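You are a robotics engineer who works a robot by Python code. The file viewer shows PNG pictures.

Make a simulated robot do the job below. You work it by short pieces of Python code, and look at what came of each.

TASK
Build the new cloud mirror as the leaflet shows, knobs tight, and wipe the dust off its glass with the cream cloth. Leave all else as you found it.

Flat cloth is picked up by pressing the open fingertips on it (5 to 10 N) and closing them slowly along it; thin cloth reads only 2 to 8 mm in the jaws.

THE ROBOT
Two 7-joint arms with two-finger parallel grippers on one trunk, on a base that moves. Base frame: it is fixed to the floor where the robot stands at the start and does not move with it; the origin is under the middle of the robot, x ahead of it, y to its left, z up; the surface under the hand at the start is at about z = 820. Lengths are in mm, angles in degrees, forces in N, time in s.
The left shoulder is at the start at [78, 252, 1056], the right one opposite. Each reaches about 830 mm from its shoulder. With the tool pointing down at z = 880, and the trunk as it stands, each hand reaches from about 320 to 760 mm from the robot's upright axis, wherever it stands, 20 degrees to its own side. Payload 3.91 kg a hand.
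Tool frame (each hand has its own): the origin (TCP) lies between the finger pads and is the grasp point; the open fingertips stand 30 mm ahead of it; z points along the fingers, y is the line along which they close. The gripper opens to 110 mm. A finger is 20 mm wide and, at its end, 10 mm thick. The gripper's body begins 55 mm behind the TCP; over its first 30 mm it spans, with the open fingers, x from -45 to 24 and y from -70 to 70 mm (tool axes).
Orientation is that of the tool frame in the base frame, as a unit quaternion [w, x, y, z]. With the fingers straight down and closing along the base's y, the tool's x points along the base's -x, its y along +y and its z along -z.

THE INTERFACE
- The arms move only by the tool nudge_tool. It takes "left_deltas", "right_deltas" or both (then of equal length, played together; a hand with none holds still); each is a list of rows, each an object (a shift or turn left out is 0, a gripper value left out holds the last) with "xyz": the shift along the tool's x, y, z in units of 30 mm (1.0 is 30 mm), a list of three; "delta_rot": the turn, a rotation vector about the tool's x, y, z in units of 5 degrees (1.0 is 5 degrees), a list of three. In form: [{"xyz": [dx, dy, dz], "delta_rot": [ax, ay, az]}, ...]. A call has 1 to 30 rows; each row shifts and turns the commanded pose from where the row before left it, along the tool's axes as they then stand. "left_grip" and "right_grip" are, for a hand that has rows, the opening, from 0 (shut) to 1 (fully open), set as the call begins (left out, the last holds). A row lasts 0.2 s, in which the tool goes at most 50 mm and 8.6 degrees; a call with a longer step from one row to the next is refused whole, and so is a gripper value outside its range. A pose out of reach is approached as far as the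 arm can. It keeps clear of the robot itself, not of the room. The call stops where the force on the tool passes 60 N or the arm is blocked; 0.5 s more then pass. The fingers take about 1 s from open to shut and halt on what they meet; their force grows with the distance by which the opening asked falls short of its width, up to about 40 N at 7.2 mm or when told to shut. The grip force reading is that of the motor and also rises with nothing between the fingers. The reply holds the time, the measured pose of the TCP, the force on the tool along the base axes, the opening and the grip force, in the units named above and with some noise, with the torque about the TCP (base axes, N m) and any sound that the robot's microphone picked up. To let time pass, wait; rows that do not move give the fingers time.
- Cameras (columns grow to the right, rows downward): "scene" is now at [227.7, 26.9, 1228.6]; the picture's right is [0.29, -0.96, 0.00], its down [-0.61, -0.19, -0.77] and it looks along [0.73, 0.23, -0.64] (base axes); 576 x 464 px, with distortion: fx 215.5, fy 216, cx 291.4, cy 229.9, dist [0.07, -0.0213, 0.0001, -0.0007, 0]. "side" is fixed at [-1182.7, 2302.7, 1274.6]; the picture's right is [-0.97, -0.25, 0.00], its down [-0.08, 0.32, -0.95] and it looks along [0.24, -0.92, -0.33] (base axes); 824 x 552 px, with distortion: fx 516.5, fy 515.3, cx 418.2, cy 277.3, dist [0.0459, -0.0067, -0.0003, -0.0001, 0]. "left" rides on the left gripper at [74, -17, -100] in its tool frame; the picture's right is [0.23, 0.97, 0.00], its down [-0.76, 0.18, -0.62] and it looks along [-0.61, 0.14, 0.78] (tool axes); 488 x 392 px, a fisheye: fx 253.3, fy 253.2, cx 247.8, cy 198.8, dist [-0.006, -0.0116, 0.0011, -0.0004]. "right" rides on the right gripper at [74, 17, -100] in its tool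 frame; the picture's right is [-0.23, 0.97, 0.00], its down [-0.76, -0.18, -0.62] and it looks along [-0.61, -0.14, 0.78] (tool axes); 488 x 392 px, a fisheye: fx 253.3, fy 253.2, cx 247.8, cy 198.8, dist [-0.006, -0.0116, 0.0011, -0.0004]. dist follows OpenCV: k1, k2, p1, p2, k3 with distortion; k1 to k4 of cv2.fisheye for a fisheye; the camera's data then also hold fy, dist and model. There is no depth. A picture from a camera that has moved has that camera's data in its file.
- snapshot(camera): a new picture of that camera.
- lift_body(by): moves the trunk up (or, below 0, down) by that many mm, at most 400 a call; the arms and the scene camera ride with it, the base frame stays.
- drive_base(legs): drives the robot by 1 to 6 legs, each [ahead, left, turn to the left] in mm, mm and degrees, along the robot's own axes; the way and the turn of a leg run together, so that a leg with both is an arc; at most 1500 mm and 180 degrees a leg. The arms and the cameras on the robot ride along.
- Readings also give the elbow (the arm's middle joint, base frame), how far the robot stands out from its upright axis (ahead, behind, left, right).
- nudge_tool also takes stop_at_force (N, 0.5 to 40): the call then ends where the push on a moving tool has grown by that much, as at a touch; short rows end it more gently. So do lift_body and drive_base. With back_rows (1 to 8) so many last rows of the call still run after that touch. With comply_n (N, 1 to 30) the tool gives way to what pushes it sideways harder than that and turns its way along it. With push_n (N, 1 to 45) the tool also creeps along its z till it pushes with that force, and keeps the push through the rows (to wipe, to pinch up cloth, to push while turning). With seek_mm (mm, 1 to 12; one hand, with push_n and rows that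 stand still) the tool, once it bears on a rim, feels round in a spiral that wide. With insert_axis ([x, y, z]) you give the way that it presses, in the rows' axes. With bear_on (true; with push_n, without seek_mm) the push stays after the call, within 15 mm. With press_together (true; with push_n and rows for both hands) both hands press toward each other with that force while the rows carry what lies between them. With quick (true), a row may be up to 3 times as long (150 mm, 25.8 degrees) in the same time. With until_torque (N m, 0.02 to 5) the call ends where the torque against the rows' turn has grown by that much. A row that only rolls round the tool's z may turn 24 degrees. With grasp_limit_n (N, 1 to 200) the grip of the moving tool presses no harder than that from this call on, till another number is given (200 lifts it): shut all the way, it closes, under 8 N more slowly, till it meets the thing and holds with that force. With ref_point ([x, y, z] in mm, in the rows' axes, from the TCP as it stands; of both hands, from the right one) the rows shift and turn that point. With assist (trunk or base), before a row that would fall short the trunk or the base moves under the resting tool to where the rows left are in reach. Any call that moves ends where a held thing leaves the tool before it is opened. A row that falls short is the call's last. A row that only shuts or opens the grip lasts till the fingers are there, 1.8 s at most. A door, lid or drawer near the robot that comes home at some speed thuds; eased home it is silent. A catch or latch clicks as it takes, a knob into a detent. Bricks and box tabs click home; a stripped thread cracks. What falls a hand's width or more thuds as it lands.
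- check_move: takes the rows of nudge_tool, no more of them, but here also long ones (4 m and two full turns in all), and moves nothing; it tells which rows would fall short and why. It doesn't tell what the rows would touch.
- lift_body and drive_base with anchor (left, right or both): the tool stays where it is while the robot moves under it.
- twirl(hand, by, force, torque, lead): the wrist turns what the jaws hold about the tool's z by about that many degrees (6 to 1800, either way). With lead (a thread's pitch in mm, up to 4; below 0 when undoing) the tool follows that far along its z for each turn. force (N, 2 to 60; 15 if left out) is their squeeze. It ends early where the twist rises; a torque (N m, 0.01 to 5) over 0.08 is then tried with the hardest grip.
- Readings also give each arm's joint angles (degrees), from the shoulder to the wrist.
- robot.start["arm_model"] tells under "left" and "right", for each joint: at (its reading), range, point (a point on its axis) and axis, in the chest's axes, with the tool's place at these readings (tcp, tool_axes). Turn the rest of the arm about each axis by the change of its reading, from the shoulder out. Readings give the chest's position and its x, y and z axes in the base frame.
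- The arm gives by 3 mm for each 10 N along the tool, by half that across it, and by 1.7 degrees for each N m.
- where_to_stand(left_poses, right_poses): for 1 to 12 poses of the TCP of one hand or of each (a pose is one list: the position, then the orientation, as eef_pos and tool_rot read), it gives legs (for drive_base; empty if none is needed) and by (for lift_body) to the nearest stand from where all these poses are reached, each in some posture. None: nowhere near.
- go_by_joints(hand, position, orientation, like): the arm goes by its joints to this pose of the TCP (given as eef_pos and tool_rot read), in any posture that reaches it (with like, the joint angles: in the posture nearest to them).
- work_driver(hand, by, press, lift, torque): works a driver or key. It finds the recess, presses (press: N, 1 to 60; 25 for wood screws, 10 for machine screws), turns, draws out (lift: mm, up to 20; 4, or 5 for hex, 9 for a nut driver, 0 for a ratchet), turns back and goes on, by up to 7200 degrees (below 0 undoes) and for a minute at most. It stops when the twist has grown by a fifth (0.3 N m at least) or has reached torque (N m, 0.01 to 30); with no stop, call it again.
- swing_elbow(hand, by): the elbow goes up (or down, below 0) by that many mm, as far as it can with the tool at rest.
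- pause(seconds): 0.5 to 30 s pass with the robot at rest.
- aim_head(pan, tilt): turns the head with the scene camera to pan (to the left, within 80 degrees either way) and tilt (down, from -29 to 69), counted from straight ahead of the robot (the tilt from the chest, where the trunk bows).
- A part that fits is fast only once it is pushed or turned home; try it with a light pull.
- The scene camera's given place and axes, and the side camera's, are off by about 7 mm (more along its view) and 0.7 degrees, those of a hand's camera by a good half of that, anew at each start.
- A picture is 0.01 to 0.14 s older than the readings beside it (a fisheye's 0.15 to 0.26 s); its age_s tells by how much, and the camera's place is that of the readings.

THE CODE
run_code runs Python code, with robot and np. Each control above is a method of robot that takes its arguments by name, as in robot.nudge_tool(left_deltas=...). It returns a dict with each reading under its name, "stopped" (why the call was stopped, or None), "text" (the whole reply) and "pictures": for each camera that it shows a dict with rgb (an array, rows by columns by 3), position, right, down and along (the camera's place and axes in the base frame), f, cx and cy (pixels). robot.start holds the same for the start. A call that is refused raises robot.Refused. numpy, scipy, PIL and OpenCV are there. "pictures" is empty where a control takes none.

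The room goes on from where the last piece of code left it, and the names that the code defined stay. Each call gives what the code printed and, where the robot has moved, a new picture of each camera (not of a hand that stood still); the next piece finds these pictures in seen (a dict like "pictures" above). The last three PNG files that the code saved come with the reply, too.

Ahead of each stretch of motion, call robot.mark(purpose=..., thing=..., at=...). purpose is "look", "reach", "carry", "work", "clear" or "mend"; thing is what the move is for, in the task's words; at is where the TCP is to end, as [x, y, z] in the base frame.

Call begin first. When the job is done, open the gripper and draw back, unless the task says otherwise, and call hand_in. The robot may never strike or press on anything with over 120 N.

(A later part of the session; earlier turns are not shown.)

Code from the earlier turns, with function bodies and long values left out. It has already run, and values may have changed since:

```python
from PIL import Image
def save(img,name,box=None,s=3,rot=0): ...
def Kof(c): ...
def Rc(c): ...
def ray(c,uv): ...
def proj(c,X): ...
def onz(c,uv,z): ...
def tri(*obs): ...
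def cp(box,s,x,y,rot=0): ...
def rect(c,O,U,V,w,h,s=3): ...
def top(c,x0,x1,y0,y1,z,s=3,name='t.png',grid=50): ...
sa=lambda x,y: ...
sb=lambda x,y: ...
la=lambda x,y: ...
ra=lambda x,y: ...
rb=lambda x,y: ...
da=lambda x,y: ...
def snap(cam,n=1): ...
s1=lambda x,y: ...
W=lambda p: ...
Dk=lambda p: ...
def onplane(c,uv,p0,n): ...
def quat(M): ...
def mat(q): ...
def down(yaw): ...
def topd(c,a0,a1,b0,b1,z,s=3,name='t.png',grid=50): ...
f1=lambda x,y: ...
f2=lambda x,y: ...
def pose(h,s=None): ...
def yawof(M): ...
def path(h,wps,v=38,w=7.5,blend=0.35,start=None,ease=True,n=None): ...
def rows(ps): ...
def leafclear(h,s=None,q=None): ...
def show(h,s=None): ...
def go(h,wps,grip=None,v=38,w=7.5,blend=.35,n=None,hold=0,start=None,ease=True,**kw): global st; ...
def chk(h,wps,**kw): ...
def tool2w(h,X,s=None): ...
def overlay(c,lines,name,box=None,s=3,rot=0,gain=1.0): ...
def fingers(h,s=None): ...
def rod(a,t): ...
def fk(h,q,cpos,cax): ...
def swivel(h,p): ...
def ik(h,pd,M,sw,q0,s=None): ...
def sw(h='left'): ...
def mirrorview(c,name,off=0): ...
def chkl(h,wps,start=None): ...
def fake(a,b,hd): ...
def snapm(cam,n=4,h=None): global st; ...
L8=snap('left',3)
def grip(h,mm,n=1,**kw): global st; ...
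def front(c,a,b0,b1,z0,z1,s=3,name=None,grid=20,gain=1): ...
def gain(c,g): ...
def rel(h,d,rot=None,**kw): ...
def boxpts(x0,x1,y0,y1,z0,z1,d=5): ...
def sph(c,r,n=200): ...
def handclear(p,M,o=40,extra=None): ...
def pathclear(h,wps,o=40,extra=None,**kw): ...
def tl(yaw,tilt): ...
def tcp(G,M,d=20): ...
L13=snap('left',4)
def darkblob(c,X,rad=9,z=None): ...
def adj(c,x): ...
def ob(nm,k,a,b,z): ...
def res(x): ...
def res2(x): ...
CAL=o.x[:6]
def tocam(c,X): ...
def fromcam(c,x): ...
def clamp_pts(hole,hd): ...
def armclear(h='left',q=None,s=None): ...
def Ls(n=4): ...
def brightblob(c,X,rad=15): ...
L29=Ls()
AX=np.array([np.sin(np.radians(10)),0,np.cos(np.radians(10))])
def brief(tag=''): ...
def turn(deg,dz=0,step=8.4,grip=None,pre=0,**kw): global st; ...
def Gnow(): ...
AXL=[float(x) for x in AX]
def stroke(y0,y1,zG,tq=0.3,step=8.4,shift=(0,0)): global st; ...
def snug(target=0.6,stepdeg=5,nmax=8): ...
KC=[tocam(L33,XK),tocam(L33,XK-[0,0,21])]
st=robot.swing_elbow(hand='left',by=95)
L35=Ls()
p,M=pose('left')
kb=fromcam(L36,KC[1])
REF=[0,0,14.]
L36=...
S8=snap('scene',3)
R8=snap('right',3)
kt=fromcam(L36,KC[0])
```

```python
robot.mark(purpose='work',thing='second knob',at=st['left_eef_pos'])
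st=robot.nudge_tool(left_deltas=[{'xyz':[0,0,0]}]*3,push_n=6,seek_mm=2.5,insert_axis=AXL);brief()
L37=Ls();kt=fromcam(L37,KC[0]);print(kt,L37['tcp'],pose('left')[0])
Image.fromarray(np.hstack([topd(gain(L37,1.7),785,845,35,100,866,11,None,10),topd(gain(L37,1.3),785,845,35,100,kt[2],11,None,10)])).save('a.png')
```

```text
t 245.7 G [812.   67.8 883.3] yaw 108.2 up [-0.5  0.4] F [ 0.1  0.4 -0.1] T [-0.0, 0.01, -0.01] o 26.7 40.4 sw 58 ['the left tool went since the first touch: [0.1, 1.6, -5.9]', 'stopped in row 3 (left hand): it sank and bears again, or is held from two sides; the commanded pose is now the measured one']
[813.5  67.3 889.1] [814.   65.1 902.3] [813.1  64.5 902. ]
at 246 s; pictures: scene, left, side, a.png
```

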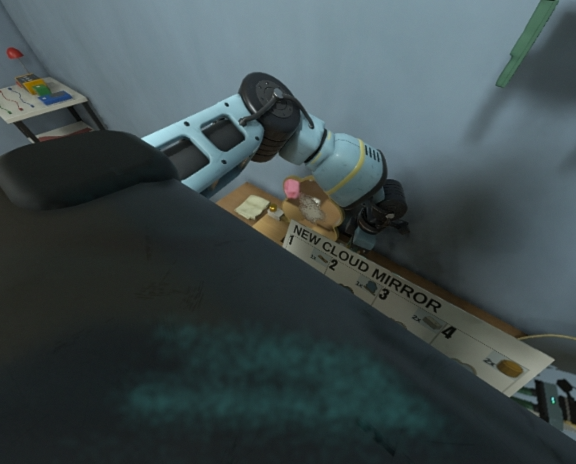

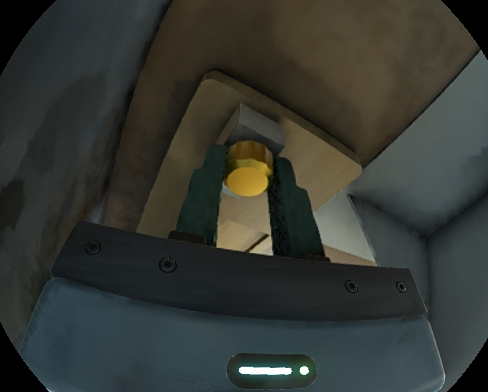

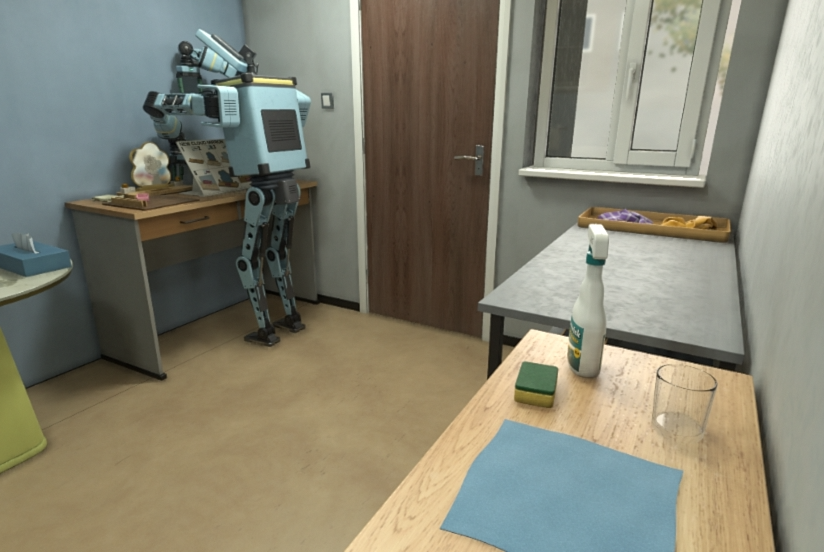

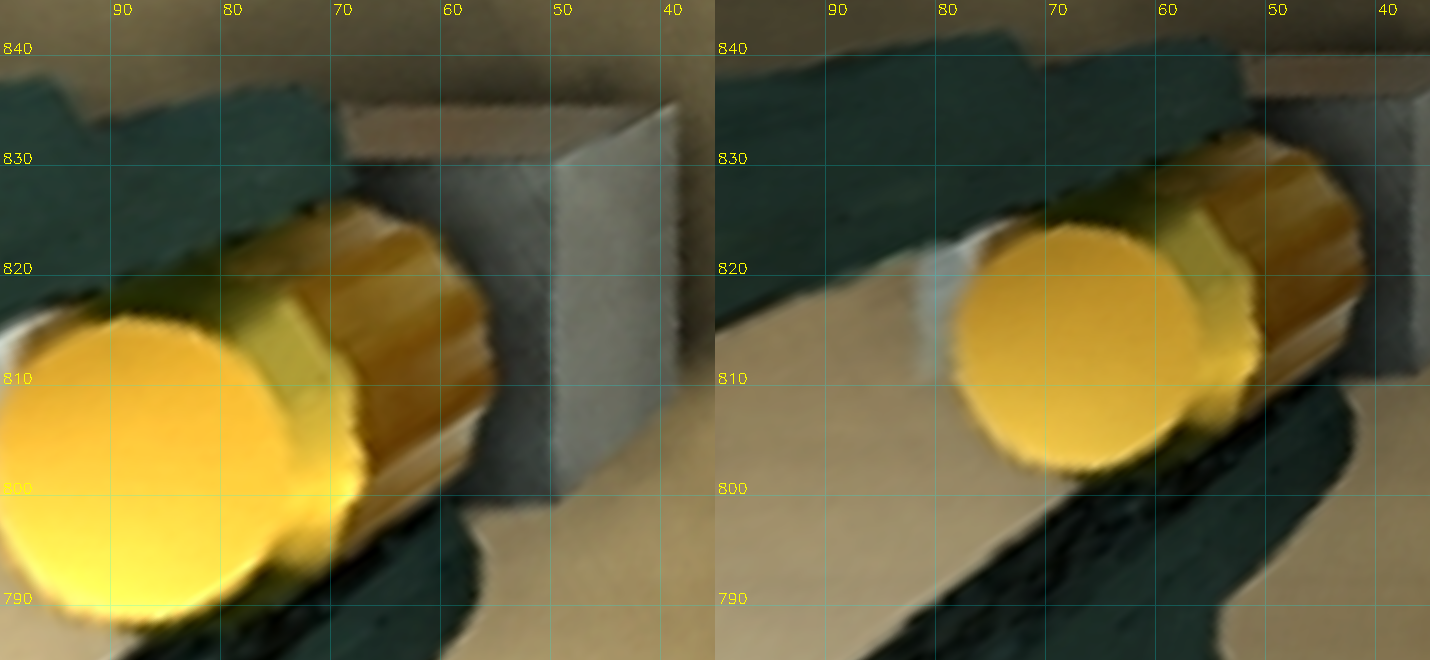

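```python
turn(72,step=7.2,push_n=4,insert_axis=AXL,until_torque=0.3);brief();print(armclear(),handclear(*pose('left'),37))
L38=Ls();save(gain(L38,1.7)['rgb'],'b.png',(170,100,320,230),8)
S8=snap('scene',3);save(gain(S8,1.4)['rgb'],'a.png',(230,90,450,290),6)
```

```text
t 248.2 G [813.8  66.8 883. ] yaw 36.3 up [-0.3  0.5] F [-0.8  1.6  2.6] T [-0.27, -0.21, 0.01] o 26.7 39.7 sw 58 []
(58, 42) [ 12.8  63.7  45.7 870.1]
at 248 s; pictures: scene, left, side, b.png, a.png
```

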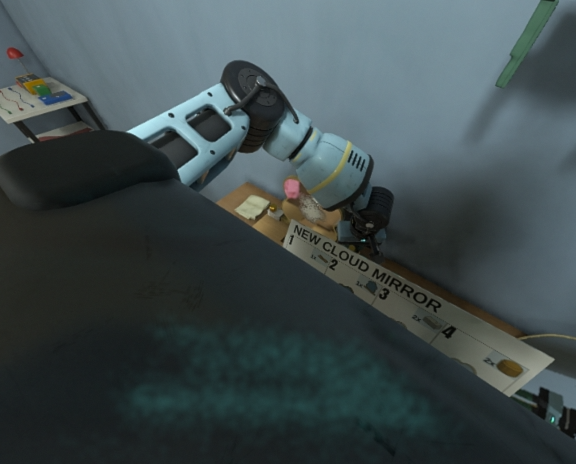

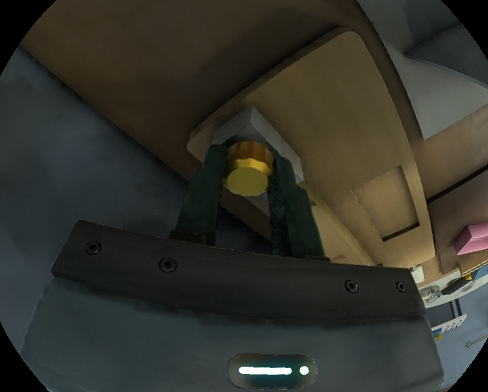

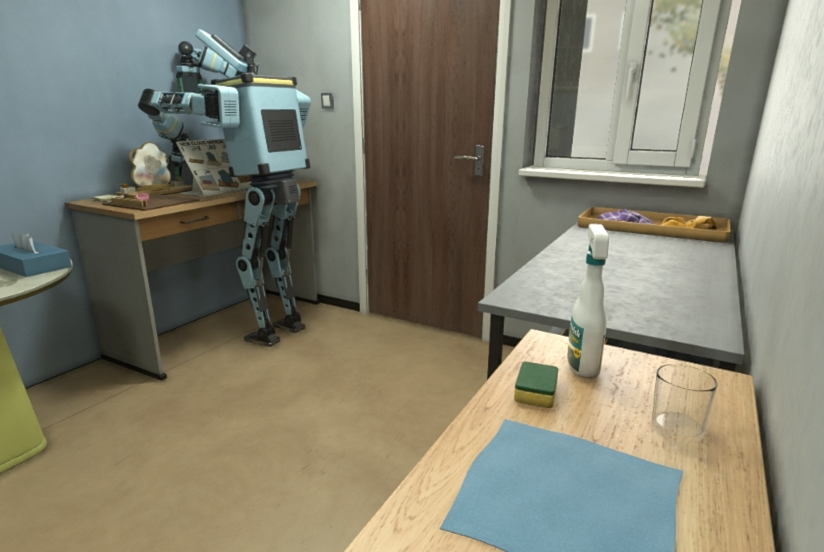

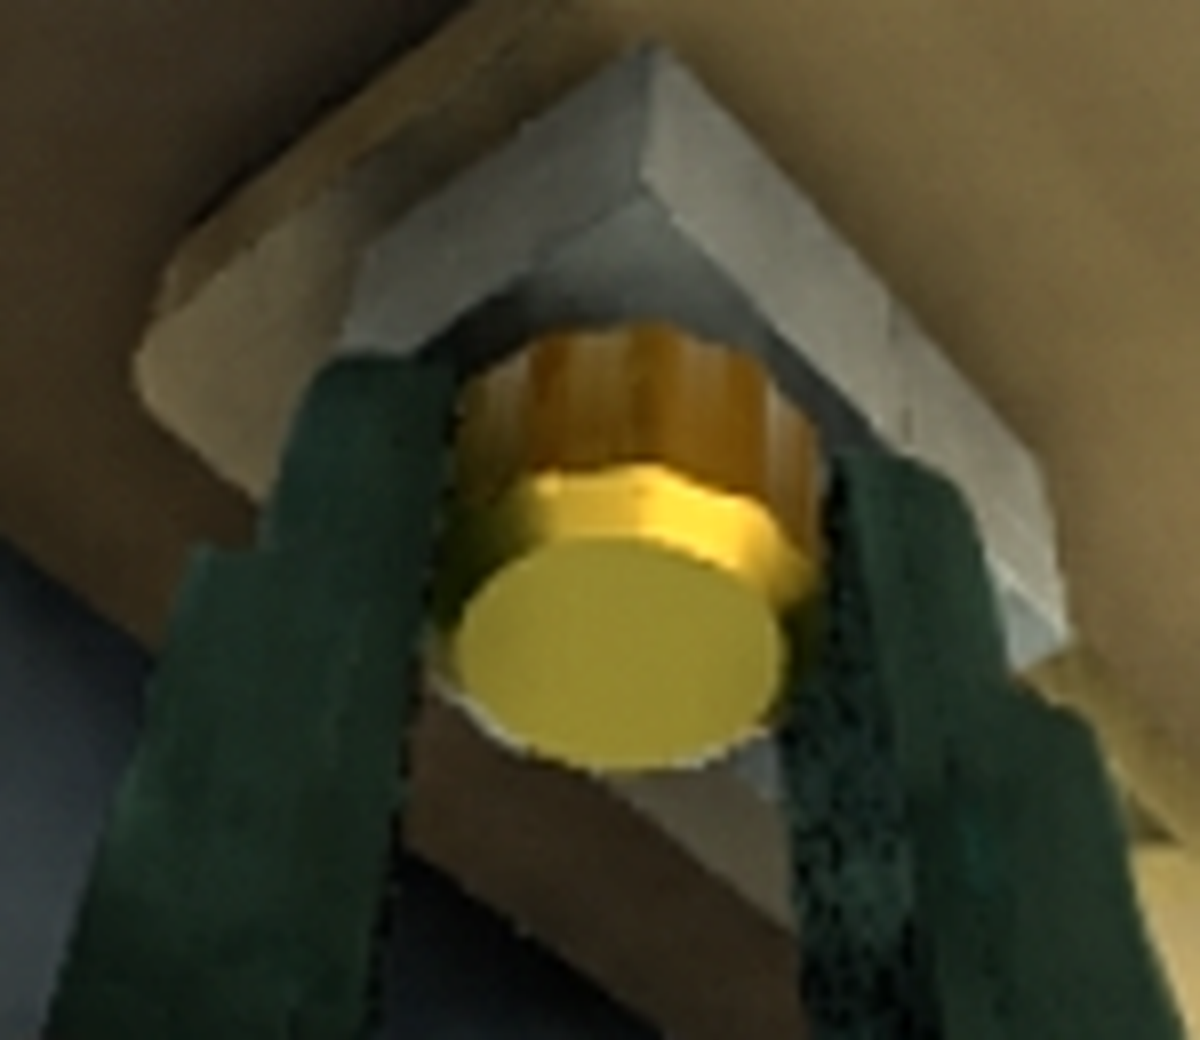

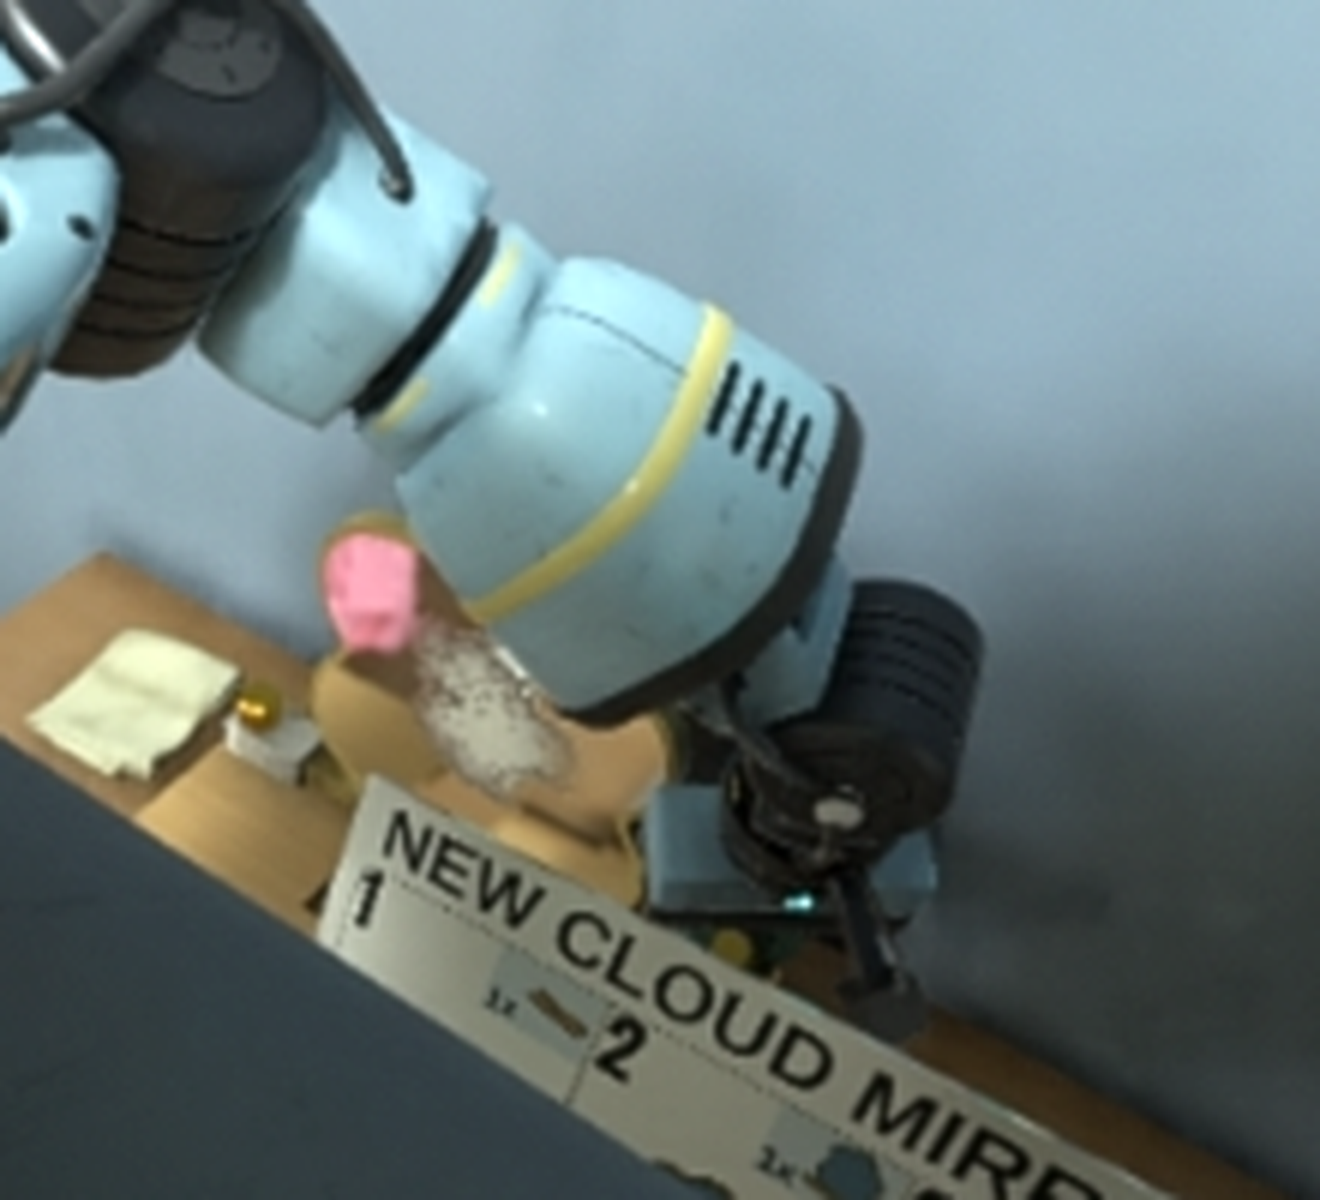

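```python
def stroke(y0,y1,zG,tq=0.3,step=8.4,shift=(0,0),rot=(0,0),quiet=True):
    global st
    G,y=Gnow();M=pose('left')[1]
    deg=y-y0;n=int(np.ceil(abs(deg)/8.4));dz=float(np.clip((G[2]-zG)*.6-1.0,-3,1))
    rw=[{'xyz':[float(x) for x in M.T@W([*shift,0])/30],'delta_rot':[float(x) for x in M.T@W([*rot,0])/5]}]+[{'xyz':[float(x) for x in AX*dz/n/30],'delta_rot':[float(x) for x in AX*deg/n/5]}]*n
    st=robot.nudge_tool(left_deltas=rw,ref_point=REF,left_grip=37/110)
    if st['stopped']: brief('back');return st['stopped']
    st=robot.nudge_tool(left_deltas=[{'xyz':[0,0,0]}],left_grip=0)
    if not quiet: brief(' shut')
    turn(Gnow()[1]-y1,step=step,push_n=3,insert_axis=AXL,until_torque=tq);brief('turn')
    return st['stopped']
for i in range(8):
    if stroke(108,36,883,shift=(-0.1,0.2) if i==0 else (0,0),rot=(-0.45,-0.3) if i==0 else (0,0),quiet=i>1): break
    if armclear()[1]<22 or np.linalg.norm(st['left_force'])>10: print('check',armclear());break
L38=Ls();save(gain(L38,1.7)['rgb'],'b.png',(170,100,320,230),8);print(armclear())
```

```text
shut t 251.1 G [812.3  66.3 882.6] yaw 107.9 up [-0.5 -0.3] F [-1.7 -0.5 -0.1] T [-0.0, 0.01, 0.0] o 27.1 40.0 sw 65 []
turn t 253.3 G [814.2  66.5 882.7] yaw 36.1 up [-0.4 -0.1] F [-1.1 -1.5  1.9] T [0.0, 0.06, 0.02] o 27.1 39.8 sw 64 []
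 shut t 256.6 G [813.8  66.9 881.8] yaw 108.0 up [-0.2 -0.3] F [-2.4 -1.5  1. ] T [0.05, 0.02, 0.0] o 26.4 40.5 sw 67 []
turn t 258.9 G [814.7  67.1 881.5] yaw 36.0 up [-0.4 -0. ] F [-4.   0.7  2.6] T [-0.04, 0.02, 0.01] o 26.4 40.1 sw 66 []
turn t 264.5 G [814.2  66.7 881.9] yaw 36.1 up [-0.3  0. ] F [-0.3  0.3  2.7] T [0.03, 0.02, 0.0] o 26.8 40.1 sw 67 []
turn t 270.0 G [814.2  66.1 883.7] yaw 36.1 up [-0.3  0.2] F [-0.8  3.2  3.6] T [-0.04, 0.02, 0.03] o 26.9 40.2 sw 68 []
turn t 275.9 G [813.3  66.7 883.9] yaw 36.0 up [-0.3  0.2] F [-2.3  1.5  1.4] T [-0.02, -0.0, 0.04] o 26.5 39.8 sw 70 []
turn t 281.4 G [813.3  65.7 884. ] yaw 35.6 up [-0.4  0.1] F [-0.5  1.6  3.1] T [0.04, -0.0, 0.05] o 26.9 40.2 sw 71 []
turn t 286.8 G [813.   66.6 882. ] yaw 36.0 up [-0.6 -0.1] F [-2.2  2.5  2.8] T [-0.01, 0.06, 0.03] o 26.6 40.5 sw 72 []
turn t 292.6 G [813.1  65.5 882.2] yaw 35.8 up [-0.3  0.2] F [-1.6  3.1  2.6] T [-0.0, -0.06, 0.01] o 26.9 39.4 sw 74 []
(49, 31)
at 293 s; pictures: scene, side, b.png
```

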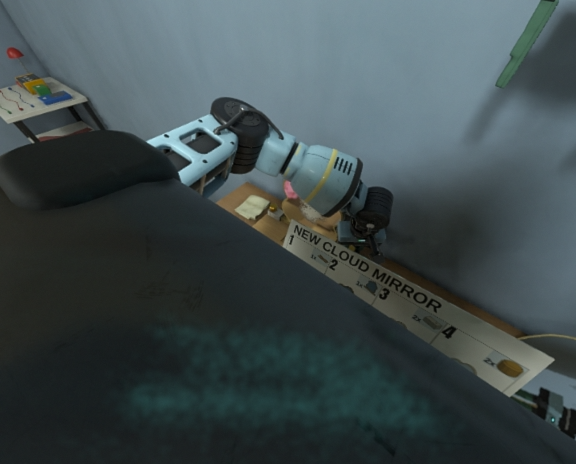

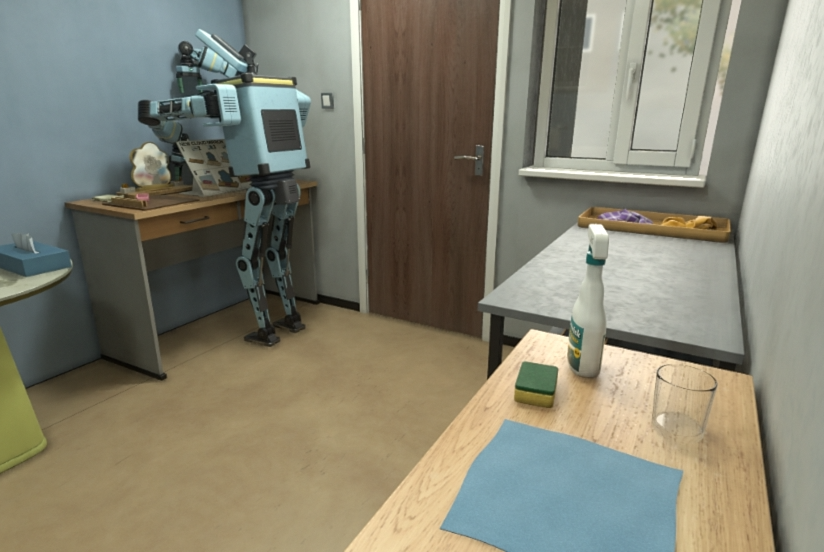

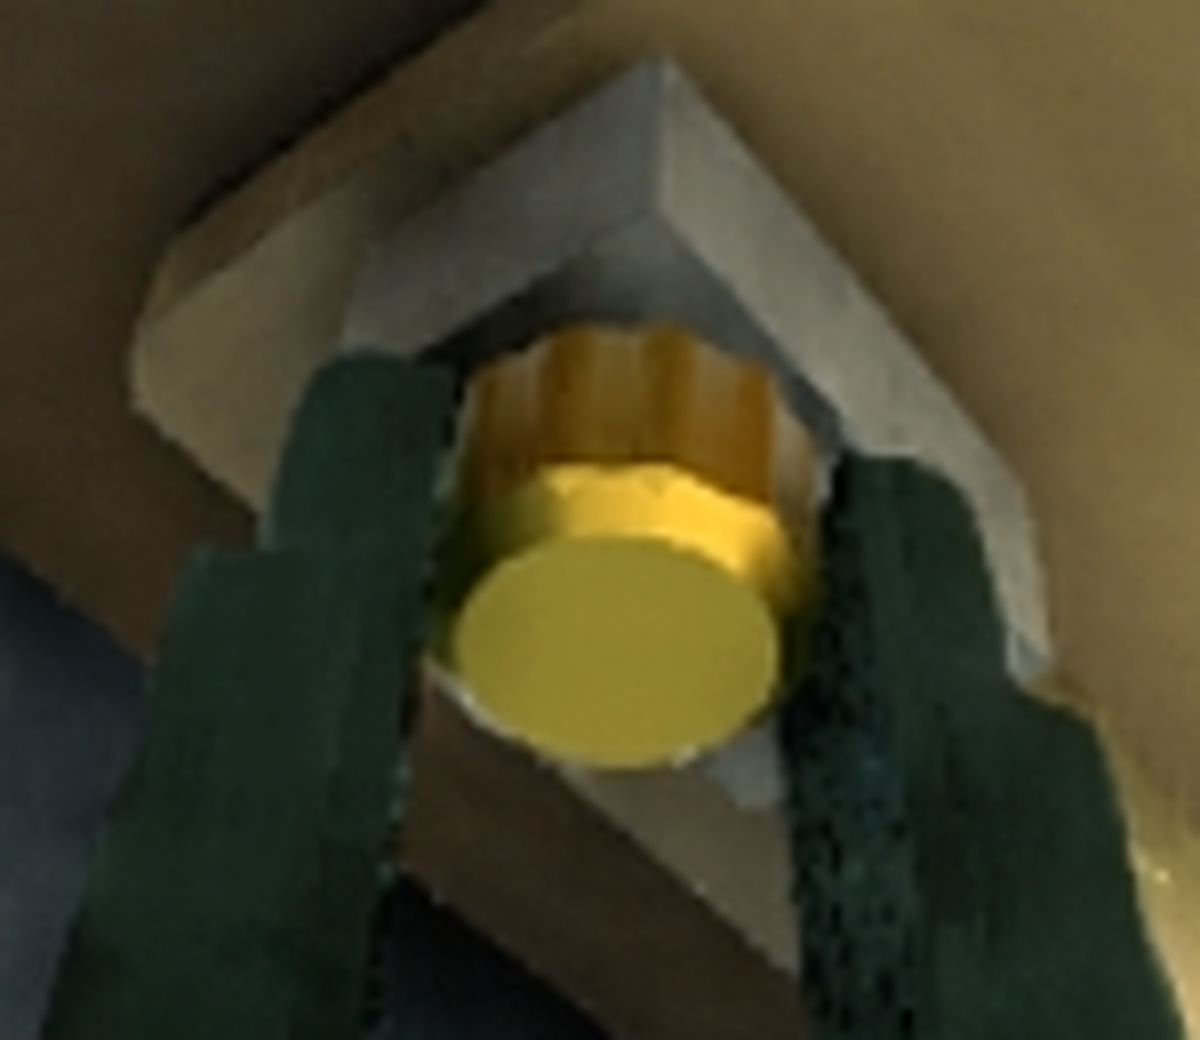

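```python
st=robot.swing_elbow(hand='left',by=42);brief('elbow')
for i in range(14):
    if stroke(108,36,881.5,shift=(-0.4,0.3) if i==0 else (0,0)): break
    if armclear()[1]<18 or np.linalg.norm(st['left_force'])>10 or st['left_torque'][2]>0.25: print('check',armclear());break
L38=Ls();save(gain(L38,1.7)['rgb'],'b.png',(170,100,320,230),8);print(armclear())
```

```text
elbow t 293.5 G [813.   65.4 882.2] yaw 35.8 up [-0.3  0.2] F [-0.9  3.6  2.7] T [0.04, 0.02, -0.01] o 26.9 39.9 sw 61 []
turn t 299.2 G [814.4  64.7 883. ] yaw 36.1 up [-0.4  0.2] F [0.5 2.4 1.2] T [-0.05, -0.04, 0.01] o 27.1 40.0 sw 63 []
turn t 305.0 G [813.2  67.8 882.3] yaw 36.3 up [-0.4 -0.1] F [-0.7  2.4  3.8] T [0.04, -0.02, 0.0] o 26.9 40.0 sw 64 []
turn t 310.9 G [813.7  66.  883.2] yaw 36.1 up [-0.5  0.2] F [-1.2  1.8  3.1] T [-0.09, -0.01, 0.05] o 27.2 39.9 sw 66 []
turn t 317.2 G [813.5  65.6 881.8] yaw 36.3 up [-0.4  0.1] F [0.1 2.9 4.1] T [0.01, 0.04, 0.03] o 26.5 40.1 sw 67 []
turn t 323.1 G [812.9  65.6 881.8] yaw 36.1 up [-0.6  0. ] F [-0.8  1.7  3.6] T [0.07, -0.12, 0.03] o 27.1 40.2 sw 69 []
turn t 328.8 G [814.1  65.2 881.6] yaw 35.8 up [-0.3  0.2] F [-1.7  2.4  2.9] T [-0.03, -0.07, 0.03] o 27.3 40.1 sw 71 []
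turn t 334.6 G [812.6  64.  881.6] yaw 36.0 up [-0.4 -0. ] F [-0.5  2.3  4. ] T [-0.03, -0.08, 0.01] o 26.2 40.1 sw 73 []
turn t 340.6 G [812.4  65.2 881.9] yaw 36.0 up [-0.5  0.1] F [-1.5  3.3  4.1] T [-0.01, -0.0, 0.03] o 27.0 40.4 sw 75 []
turn t 346.4 G [811.9  65.7 882.1] yaw 36.1 up [-0.4  0.2] F [-1.6  3.7  3. ] T [-0.05, -0.0, -0.01] o 26.6 40.1 sw 77 []
turn t 352.6 G [812.3  65.1 882.5] yaw 36.2 up [-0.5  0.2] F [0.2 1.4 3.4] T [0.13, 0.05, 0.01] o 26.7 39.6 sw 78 []
turn t 358.1 G [812.   64.9 880.1] yaw 36.2 up [-0.5  0.2] F [-0.7  1.4  1.4] T [-0.01, 0.01, 0.09] o 27.1 40.5 sw 80 []
turn t 362.6 G [812.9  64.5 880.7] yaw 85.9 up [-0.3  0.3] F [0.8 0.8 0. ] T [-0.08, 0.23, -0.29] o 26.3 39.4 sw 85 ['stopped in row 4 (left hand): the torque grew by the amount asked; the commanded pose is now the measured one']
(46, 29)
at 363 s; pictures: scene, left, side, b.png
```

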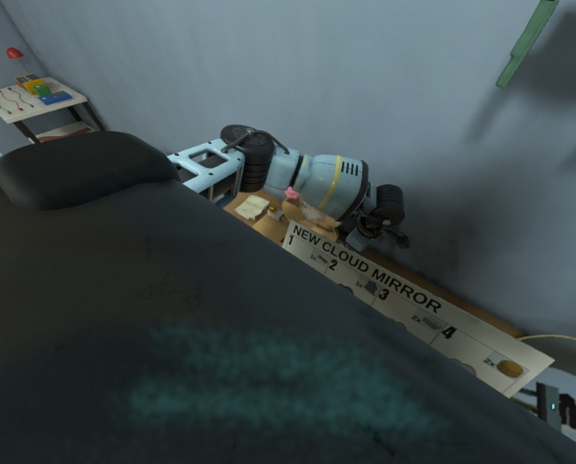

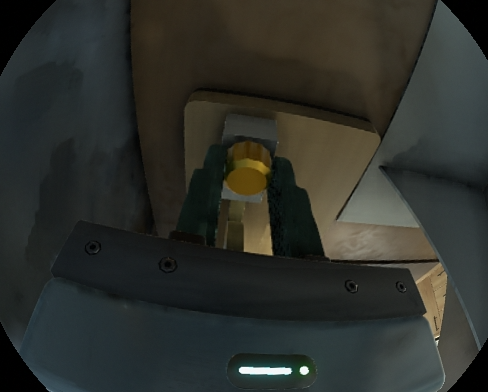

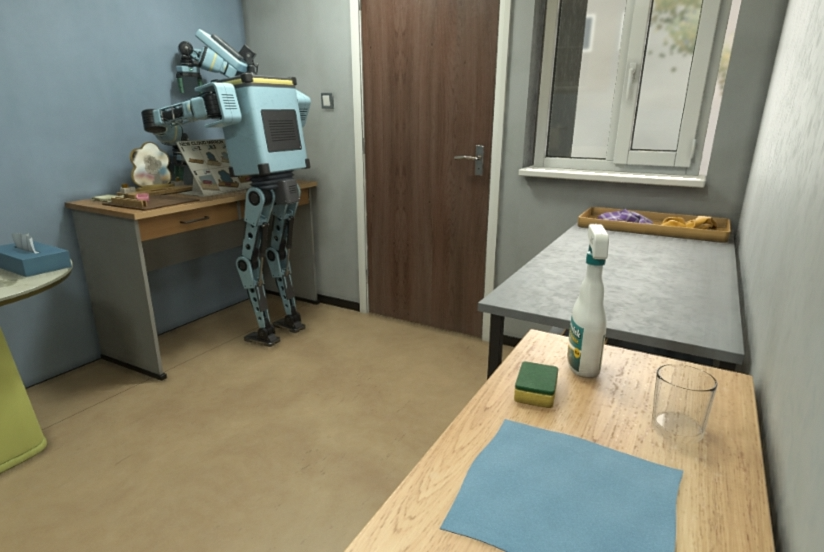

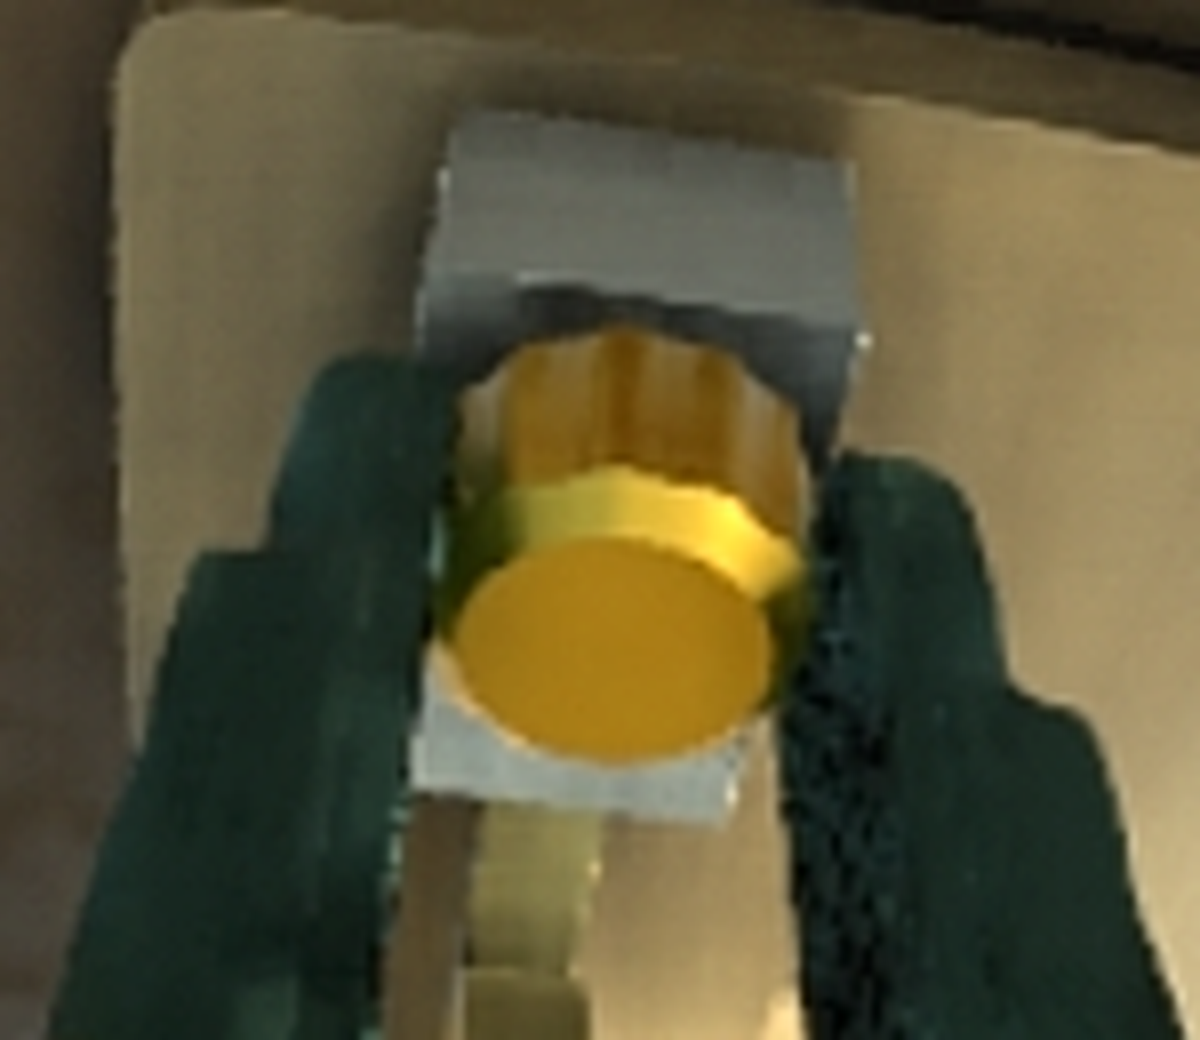

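```python
ims=[L38]
for i in range(6):
    turn(4,step=2,dz=0.0);brief('snug');ims.append(Ls())
    if st['left_torque'][2]>0.58: break
Image.fromarray(np.hstack([np.array(Image.fromarray(gain(c,1.5)['rgb']).crop((215,125,280,205)).resize((260,320),Image.LANCZOS)) for c in ims])).save('b.png')
Image.fromarray(np.hstack([topd(gain(c,g),550,700,345,480,849,5.5,None,10) for c,g in ((adj(L8,CAL),1.1),(adj(L13,CAL),1.3))])).save('a.png')
```

```text
snug t 363.2 G [812.9  64.6 880.7] yaw 83.4 up [-0.1  0.3] F [ 0.4 -0.   0. ] T [0.03, -0.08, 0.44] o 26.4 39.9 sw 84 []
snug t 363.8 G [812.8  64.9 880.6] yaw 79.5 up [-0.1  0.4] F [-0.3  0.4  0. ] T [-0.04, 0.0, 0.56] o 26.4 40.2 sw 84 []
snug t 364.4 G [811.7  64.9 881.2] yaw 75.3 up [-0.4  0.2] F [-1.7  3.   0.2] T [0.01, -0.09, 0.64] o 26.6 40.6 sw 84 []
at 364 s; pictures: scene, left, side, b.png, a.png
```

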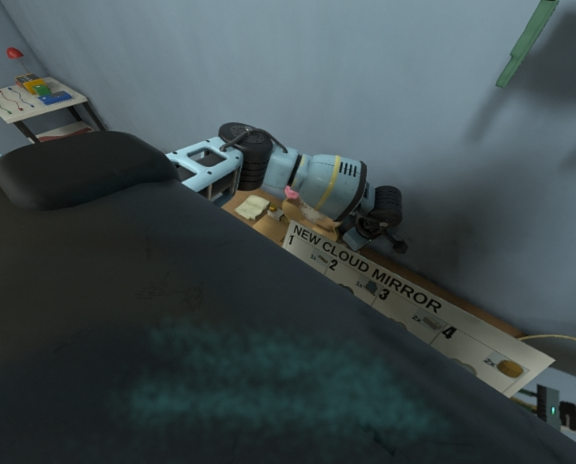

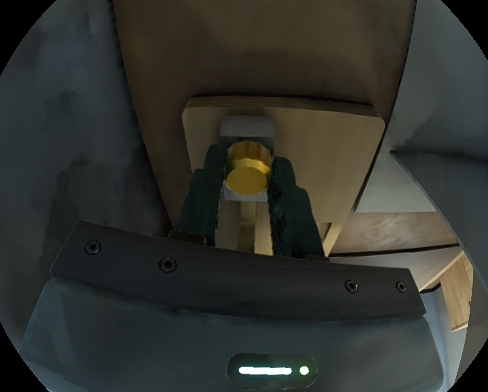

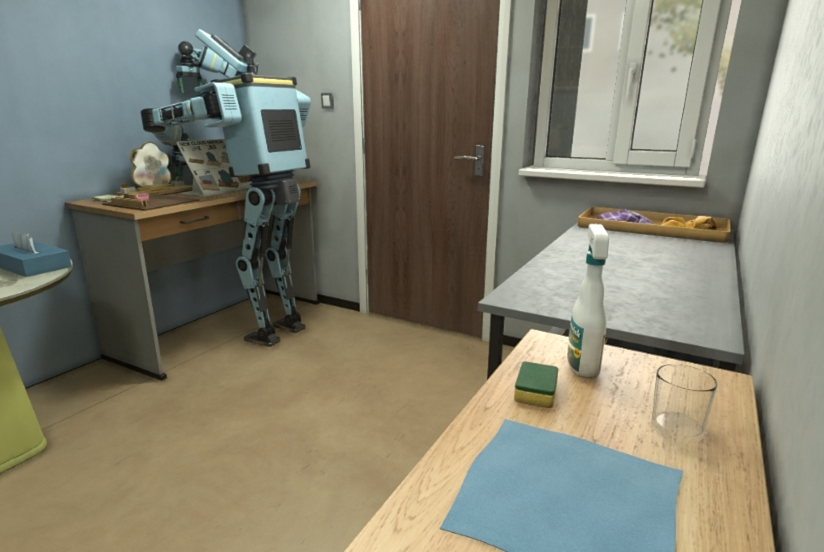

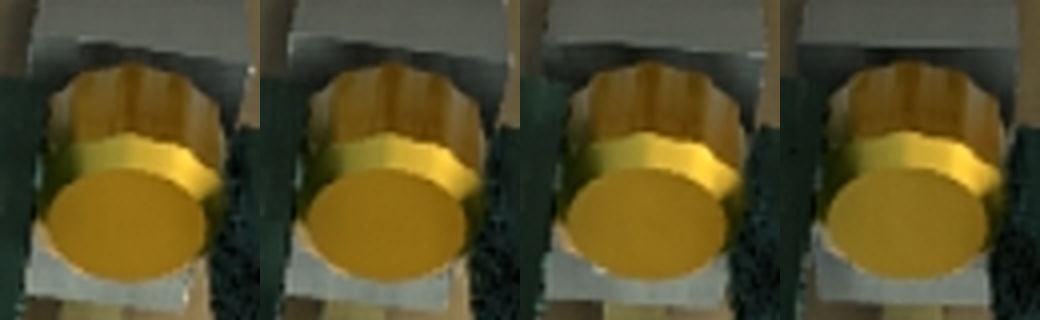

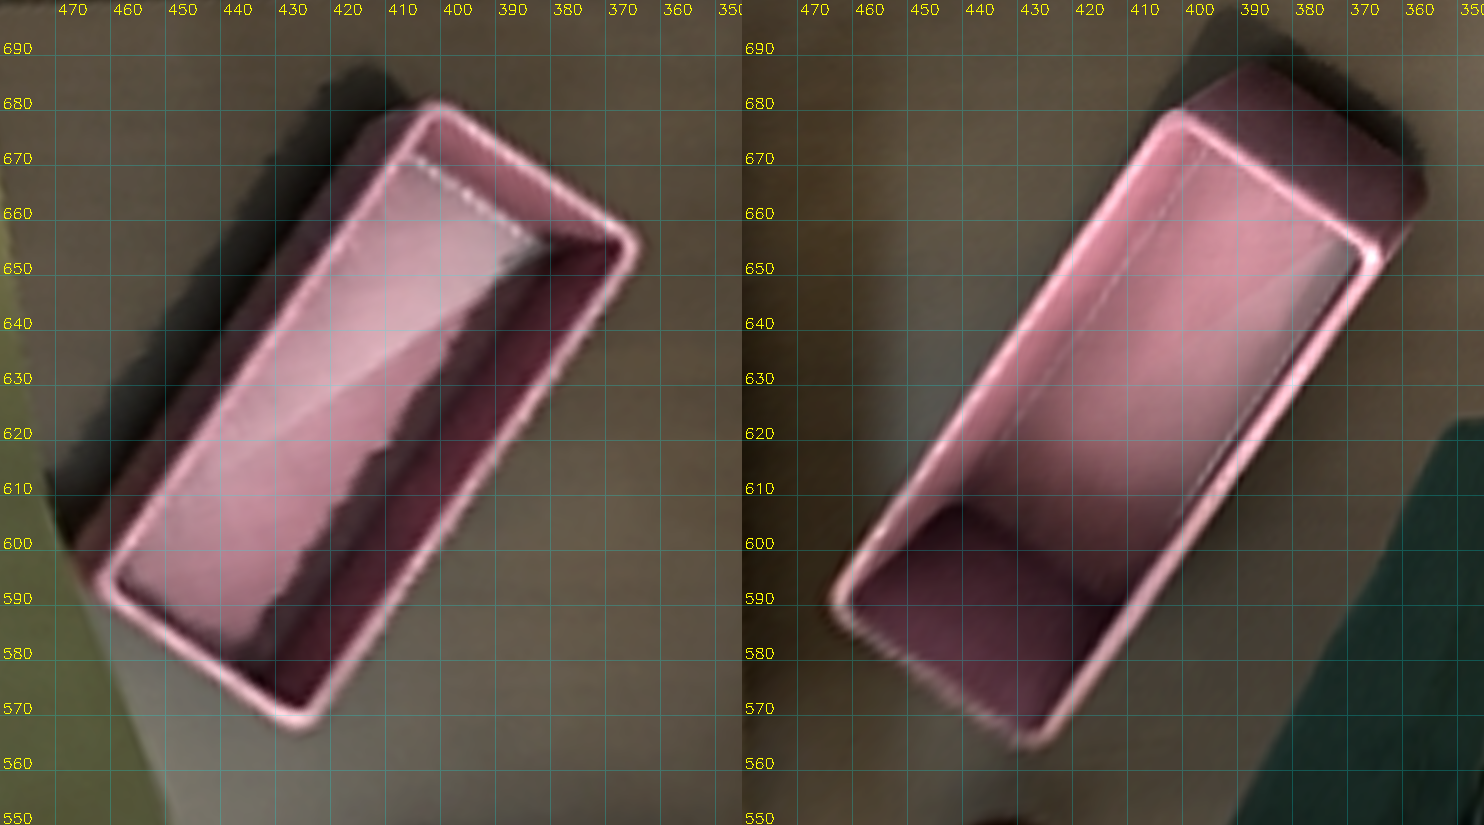

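```python
MT=tl(55.1,10);MP=tl(0.3,10)
uT=np.array([np.cos(np.radians(145.1)),np.sin(np.radians(145.1)),0]);GT=np.array([624.5,413,847.5])+52.7*uT;print(GT)
w9=[(tcp([811,58,925],tl(76,10)),tl(76,10)),(tcp([802,50,1040],tl(80,10)),tl(80,10)),(tcp([750,120,1085],tl(80,10)),tl(80,10)),(tcp([722,300,1080],tl(75,10)),tl(75,10)),(tcp([625,425,990],tl(62,10)),tl(62,10)),(tcp(GT+[0,0,42],MT),MT)]
pathclear('left',w9,o=40)
wp=[(tcp(GT+[0,0,50],MT),MT),(tcp([680,370,900],tl(20,10)),tl(20,10)),(tcp([752,275,890],MP),MP),(tcp([756,272,857],MP),MP)]
chkl('left',w9+[(tcp(GT,MT),MT)]+wp)
pathclear('left',wp,o=3,start=(tcp(GT,MT),MT))
robot.mark(purpose='clear',thing='second knob',at=list(W(w9[1][0])))
grip('left',38,1)
robot.mark(purpose='reach',thing='pink tray',at=list(W(tcp(GT,MT))))
go('left',w9,hold=3);print(sw())
L39=Ls();print(L39['tcp'],Dk(L39['position']))
topd(gain(L39,1.3),540,700,345,490,851.5,7,'a.png',10);
```

```text
[581.3 443.2 847.5]
rows 21 
 mirror [16, 22, 39, 46, 53, 60, 54, 54, 45, 33, 36, 45, 56, 68, 85, 108, 127, 145, 161, 172, 187, 195] 
 leaflet 46 wall 30 lowest 868
every row is in reach
rows 11 
 mirror [192, 193, 189, 165, 142, 121, 103, 84, 59, 38, 24, 22] 
 leaflet 60 wall 119 lowest 835
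left t 364.9 pos [812.   61.1 900.5] yaw 74.4 z-axis [  2.5   9.9 -56.4] F [ 0.1 -0.3  0.3] T [-0.01, -0.01, -0.01] open 37.6 0.0 
   q [85.8, 22.2, -102.8, 83.7, -105.9, 79.8, -39.7] elbow [ 650.4  276.9 1183.9] leaf 28 stopped None
   > left joints allow a turn about the tool's z of: [130.0, -220.0]
left t 369.8 pos [579.5 441.  910.4] yaw 55.1 z-axis [  5.3   8.2 -56.5] F [0.  0.  0.4] T [0.0, 0.02, -0.01] open 37.6 0.0 
   q [85.5, 99.0, -111.5, 122.4, -118.9, 60.7, -91.8] elbow [ 313.7  513.9 1257.5] leaf 210 stopped None
   > left joints allow a turn about the tool's z of: [80.0, -270.0]
69
[578.8 441.5 910.2] [539.8 355.3 995.2]
at 370 s; pictures: scene, left, side, a.png
```

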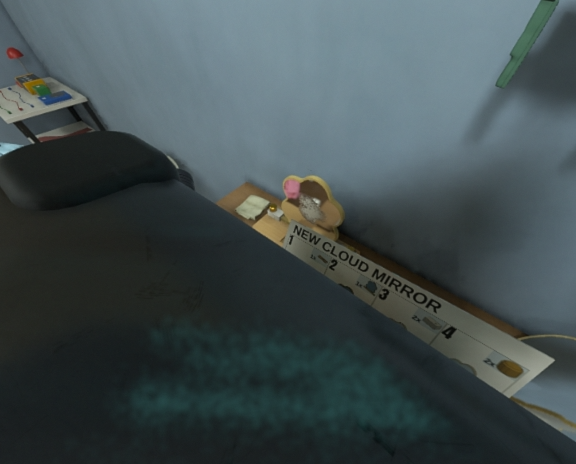

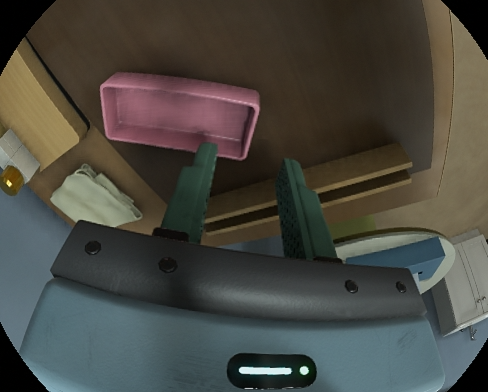

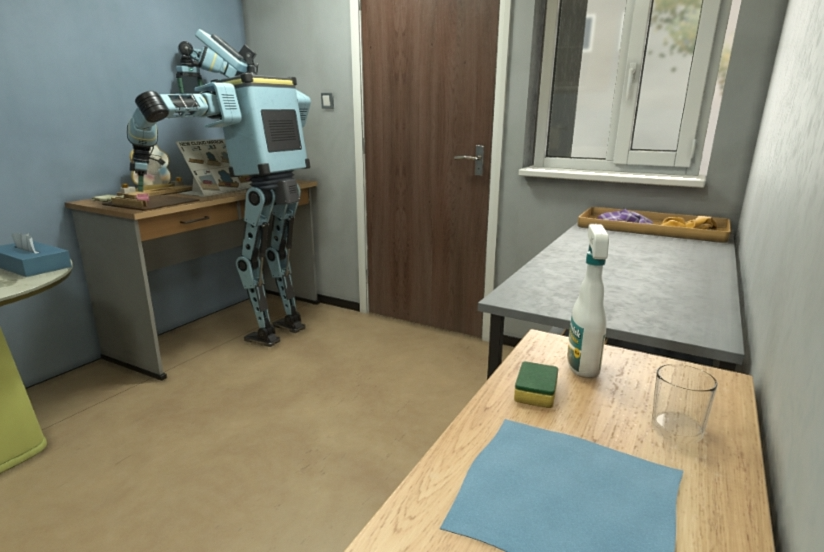

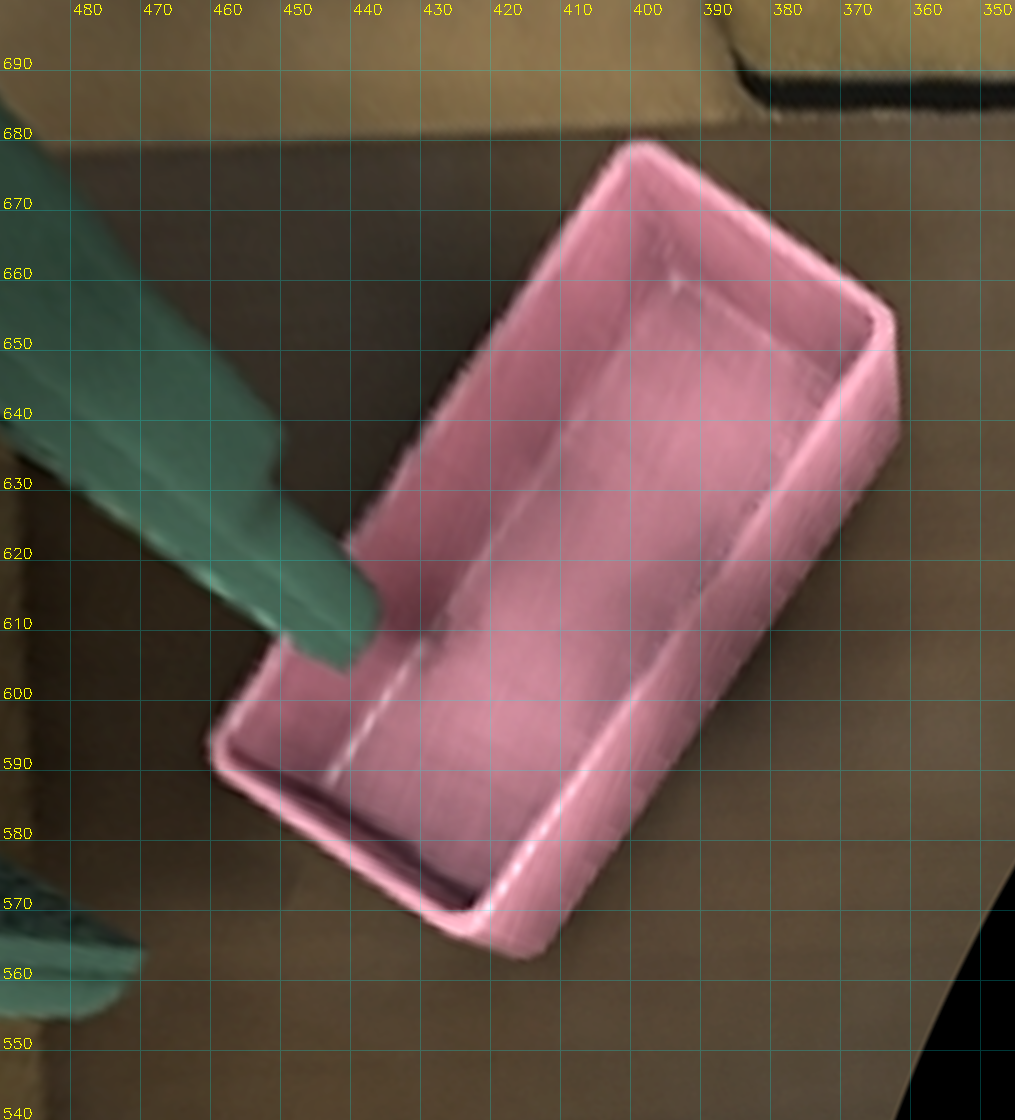

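```python
GT=np.array([579.5,441.3,847])
go('left',[(tcp(GT,MT),MT)],v=14,grip=20)
grip('left',0,2,grasp_limit_n=30)
L40=Ls();print(L40['tcp'],Dk(L40['position']))
topd(gain(L40,1.3),540,700,345,490,851.5,7,'a.png',10);
```

```text
left t 371.3 pos [578.  438.8 866.5] yaw 55.1 z-axis [  5.9   8.2 -56.4] F [-1.3 -0.8 -0.2] T [0.02, -0.05, 0.01] open 20.5 0.0 
   q [81.2, 94.2, -115.7, 118.5, -124.6, 53.2, -85.9] elbow [ 339.   512.7 1242.7] leaf 202 stopped None
   > left joints allow a turn about the tool's z of: [80.0, -260.0]
left t 372.2 pos [577.9 438.8 866.3] yaw 55.1 z-axis [  5.9   8.2 -56.4] F [-0.2 -1.   0.7] T [0.02, 0.01, 0.0] open 2.0 40.4 
   q [81.1, 94.2, -115.7, 118.5, -124.6, 53.2, -85.8] elbow [ 339.   512.7 1242.7] leaf 202 stopped None
   > left joints allow a turn about the tool's z of: [80.0, -260.0]
[577.4 439.4 866.7] [537.6 353.2 951.3]
at 372 s; pictures: scene, left, side, a.png
```

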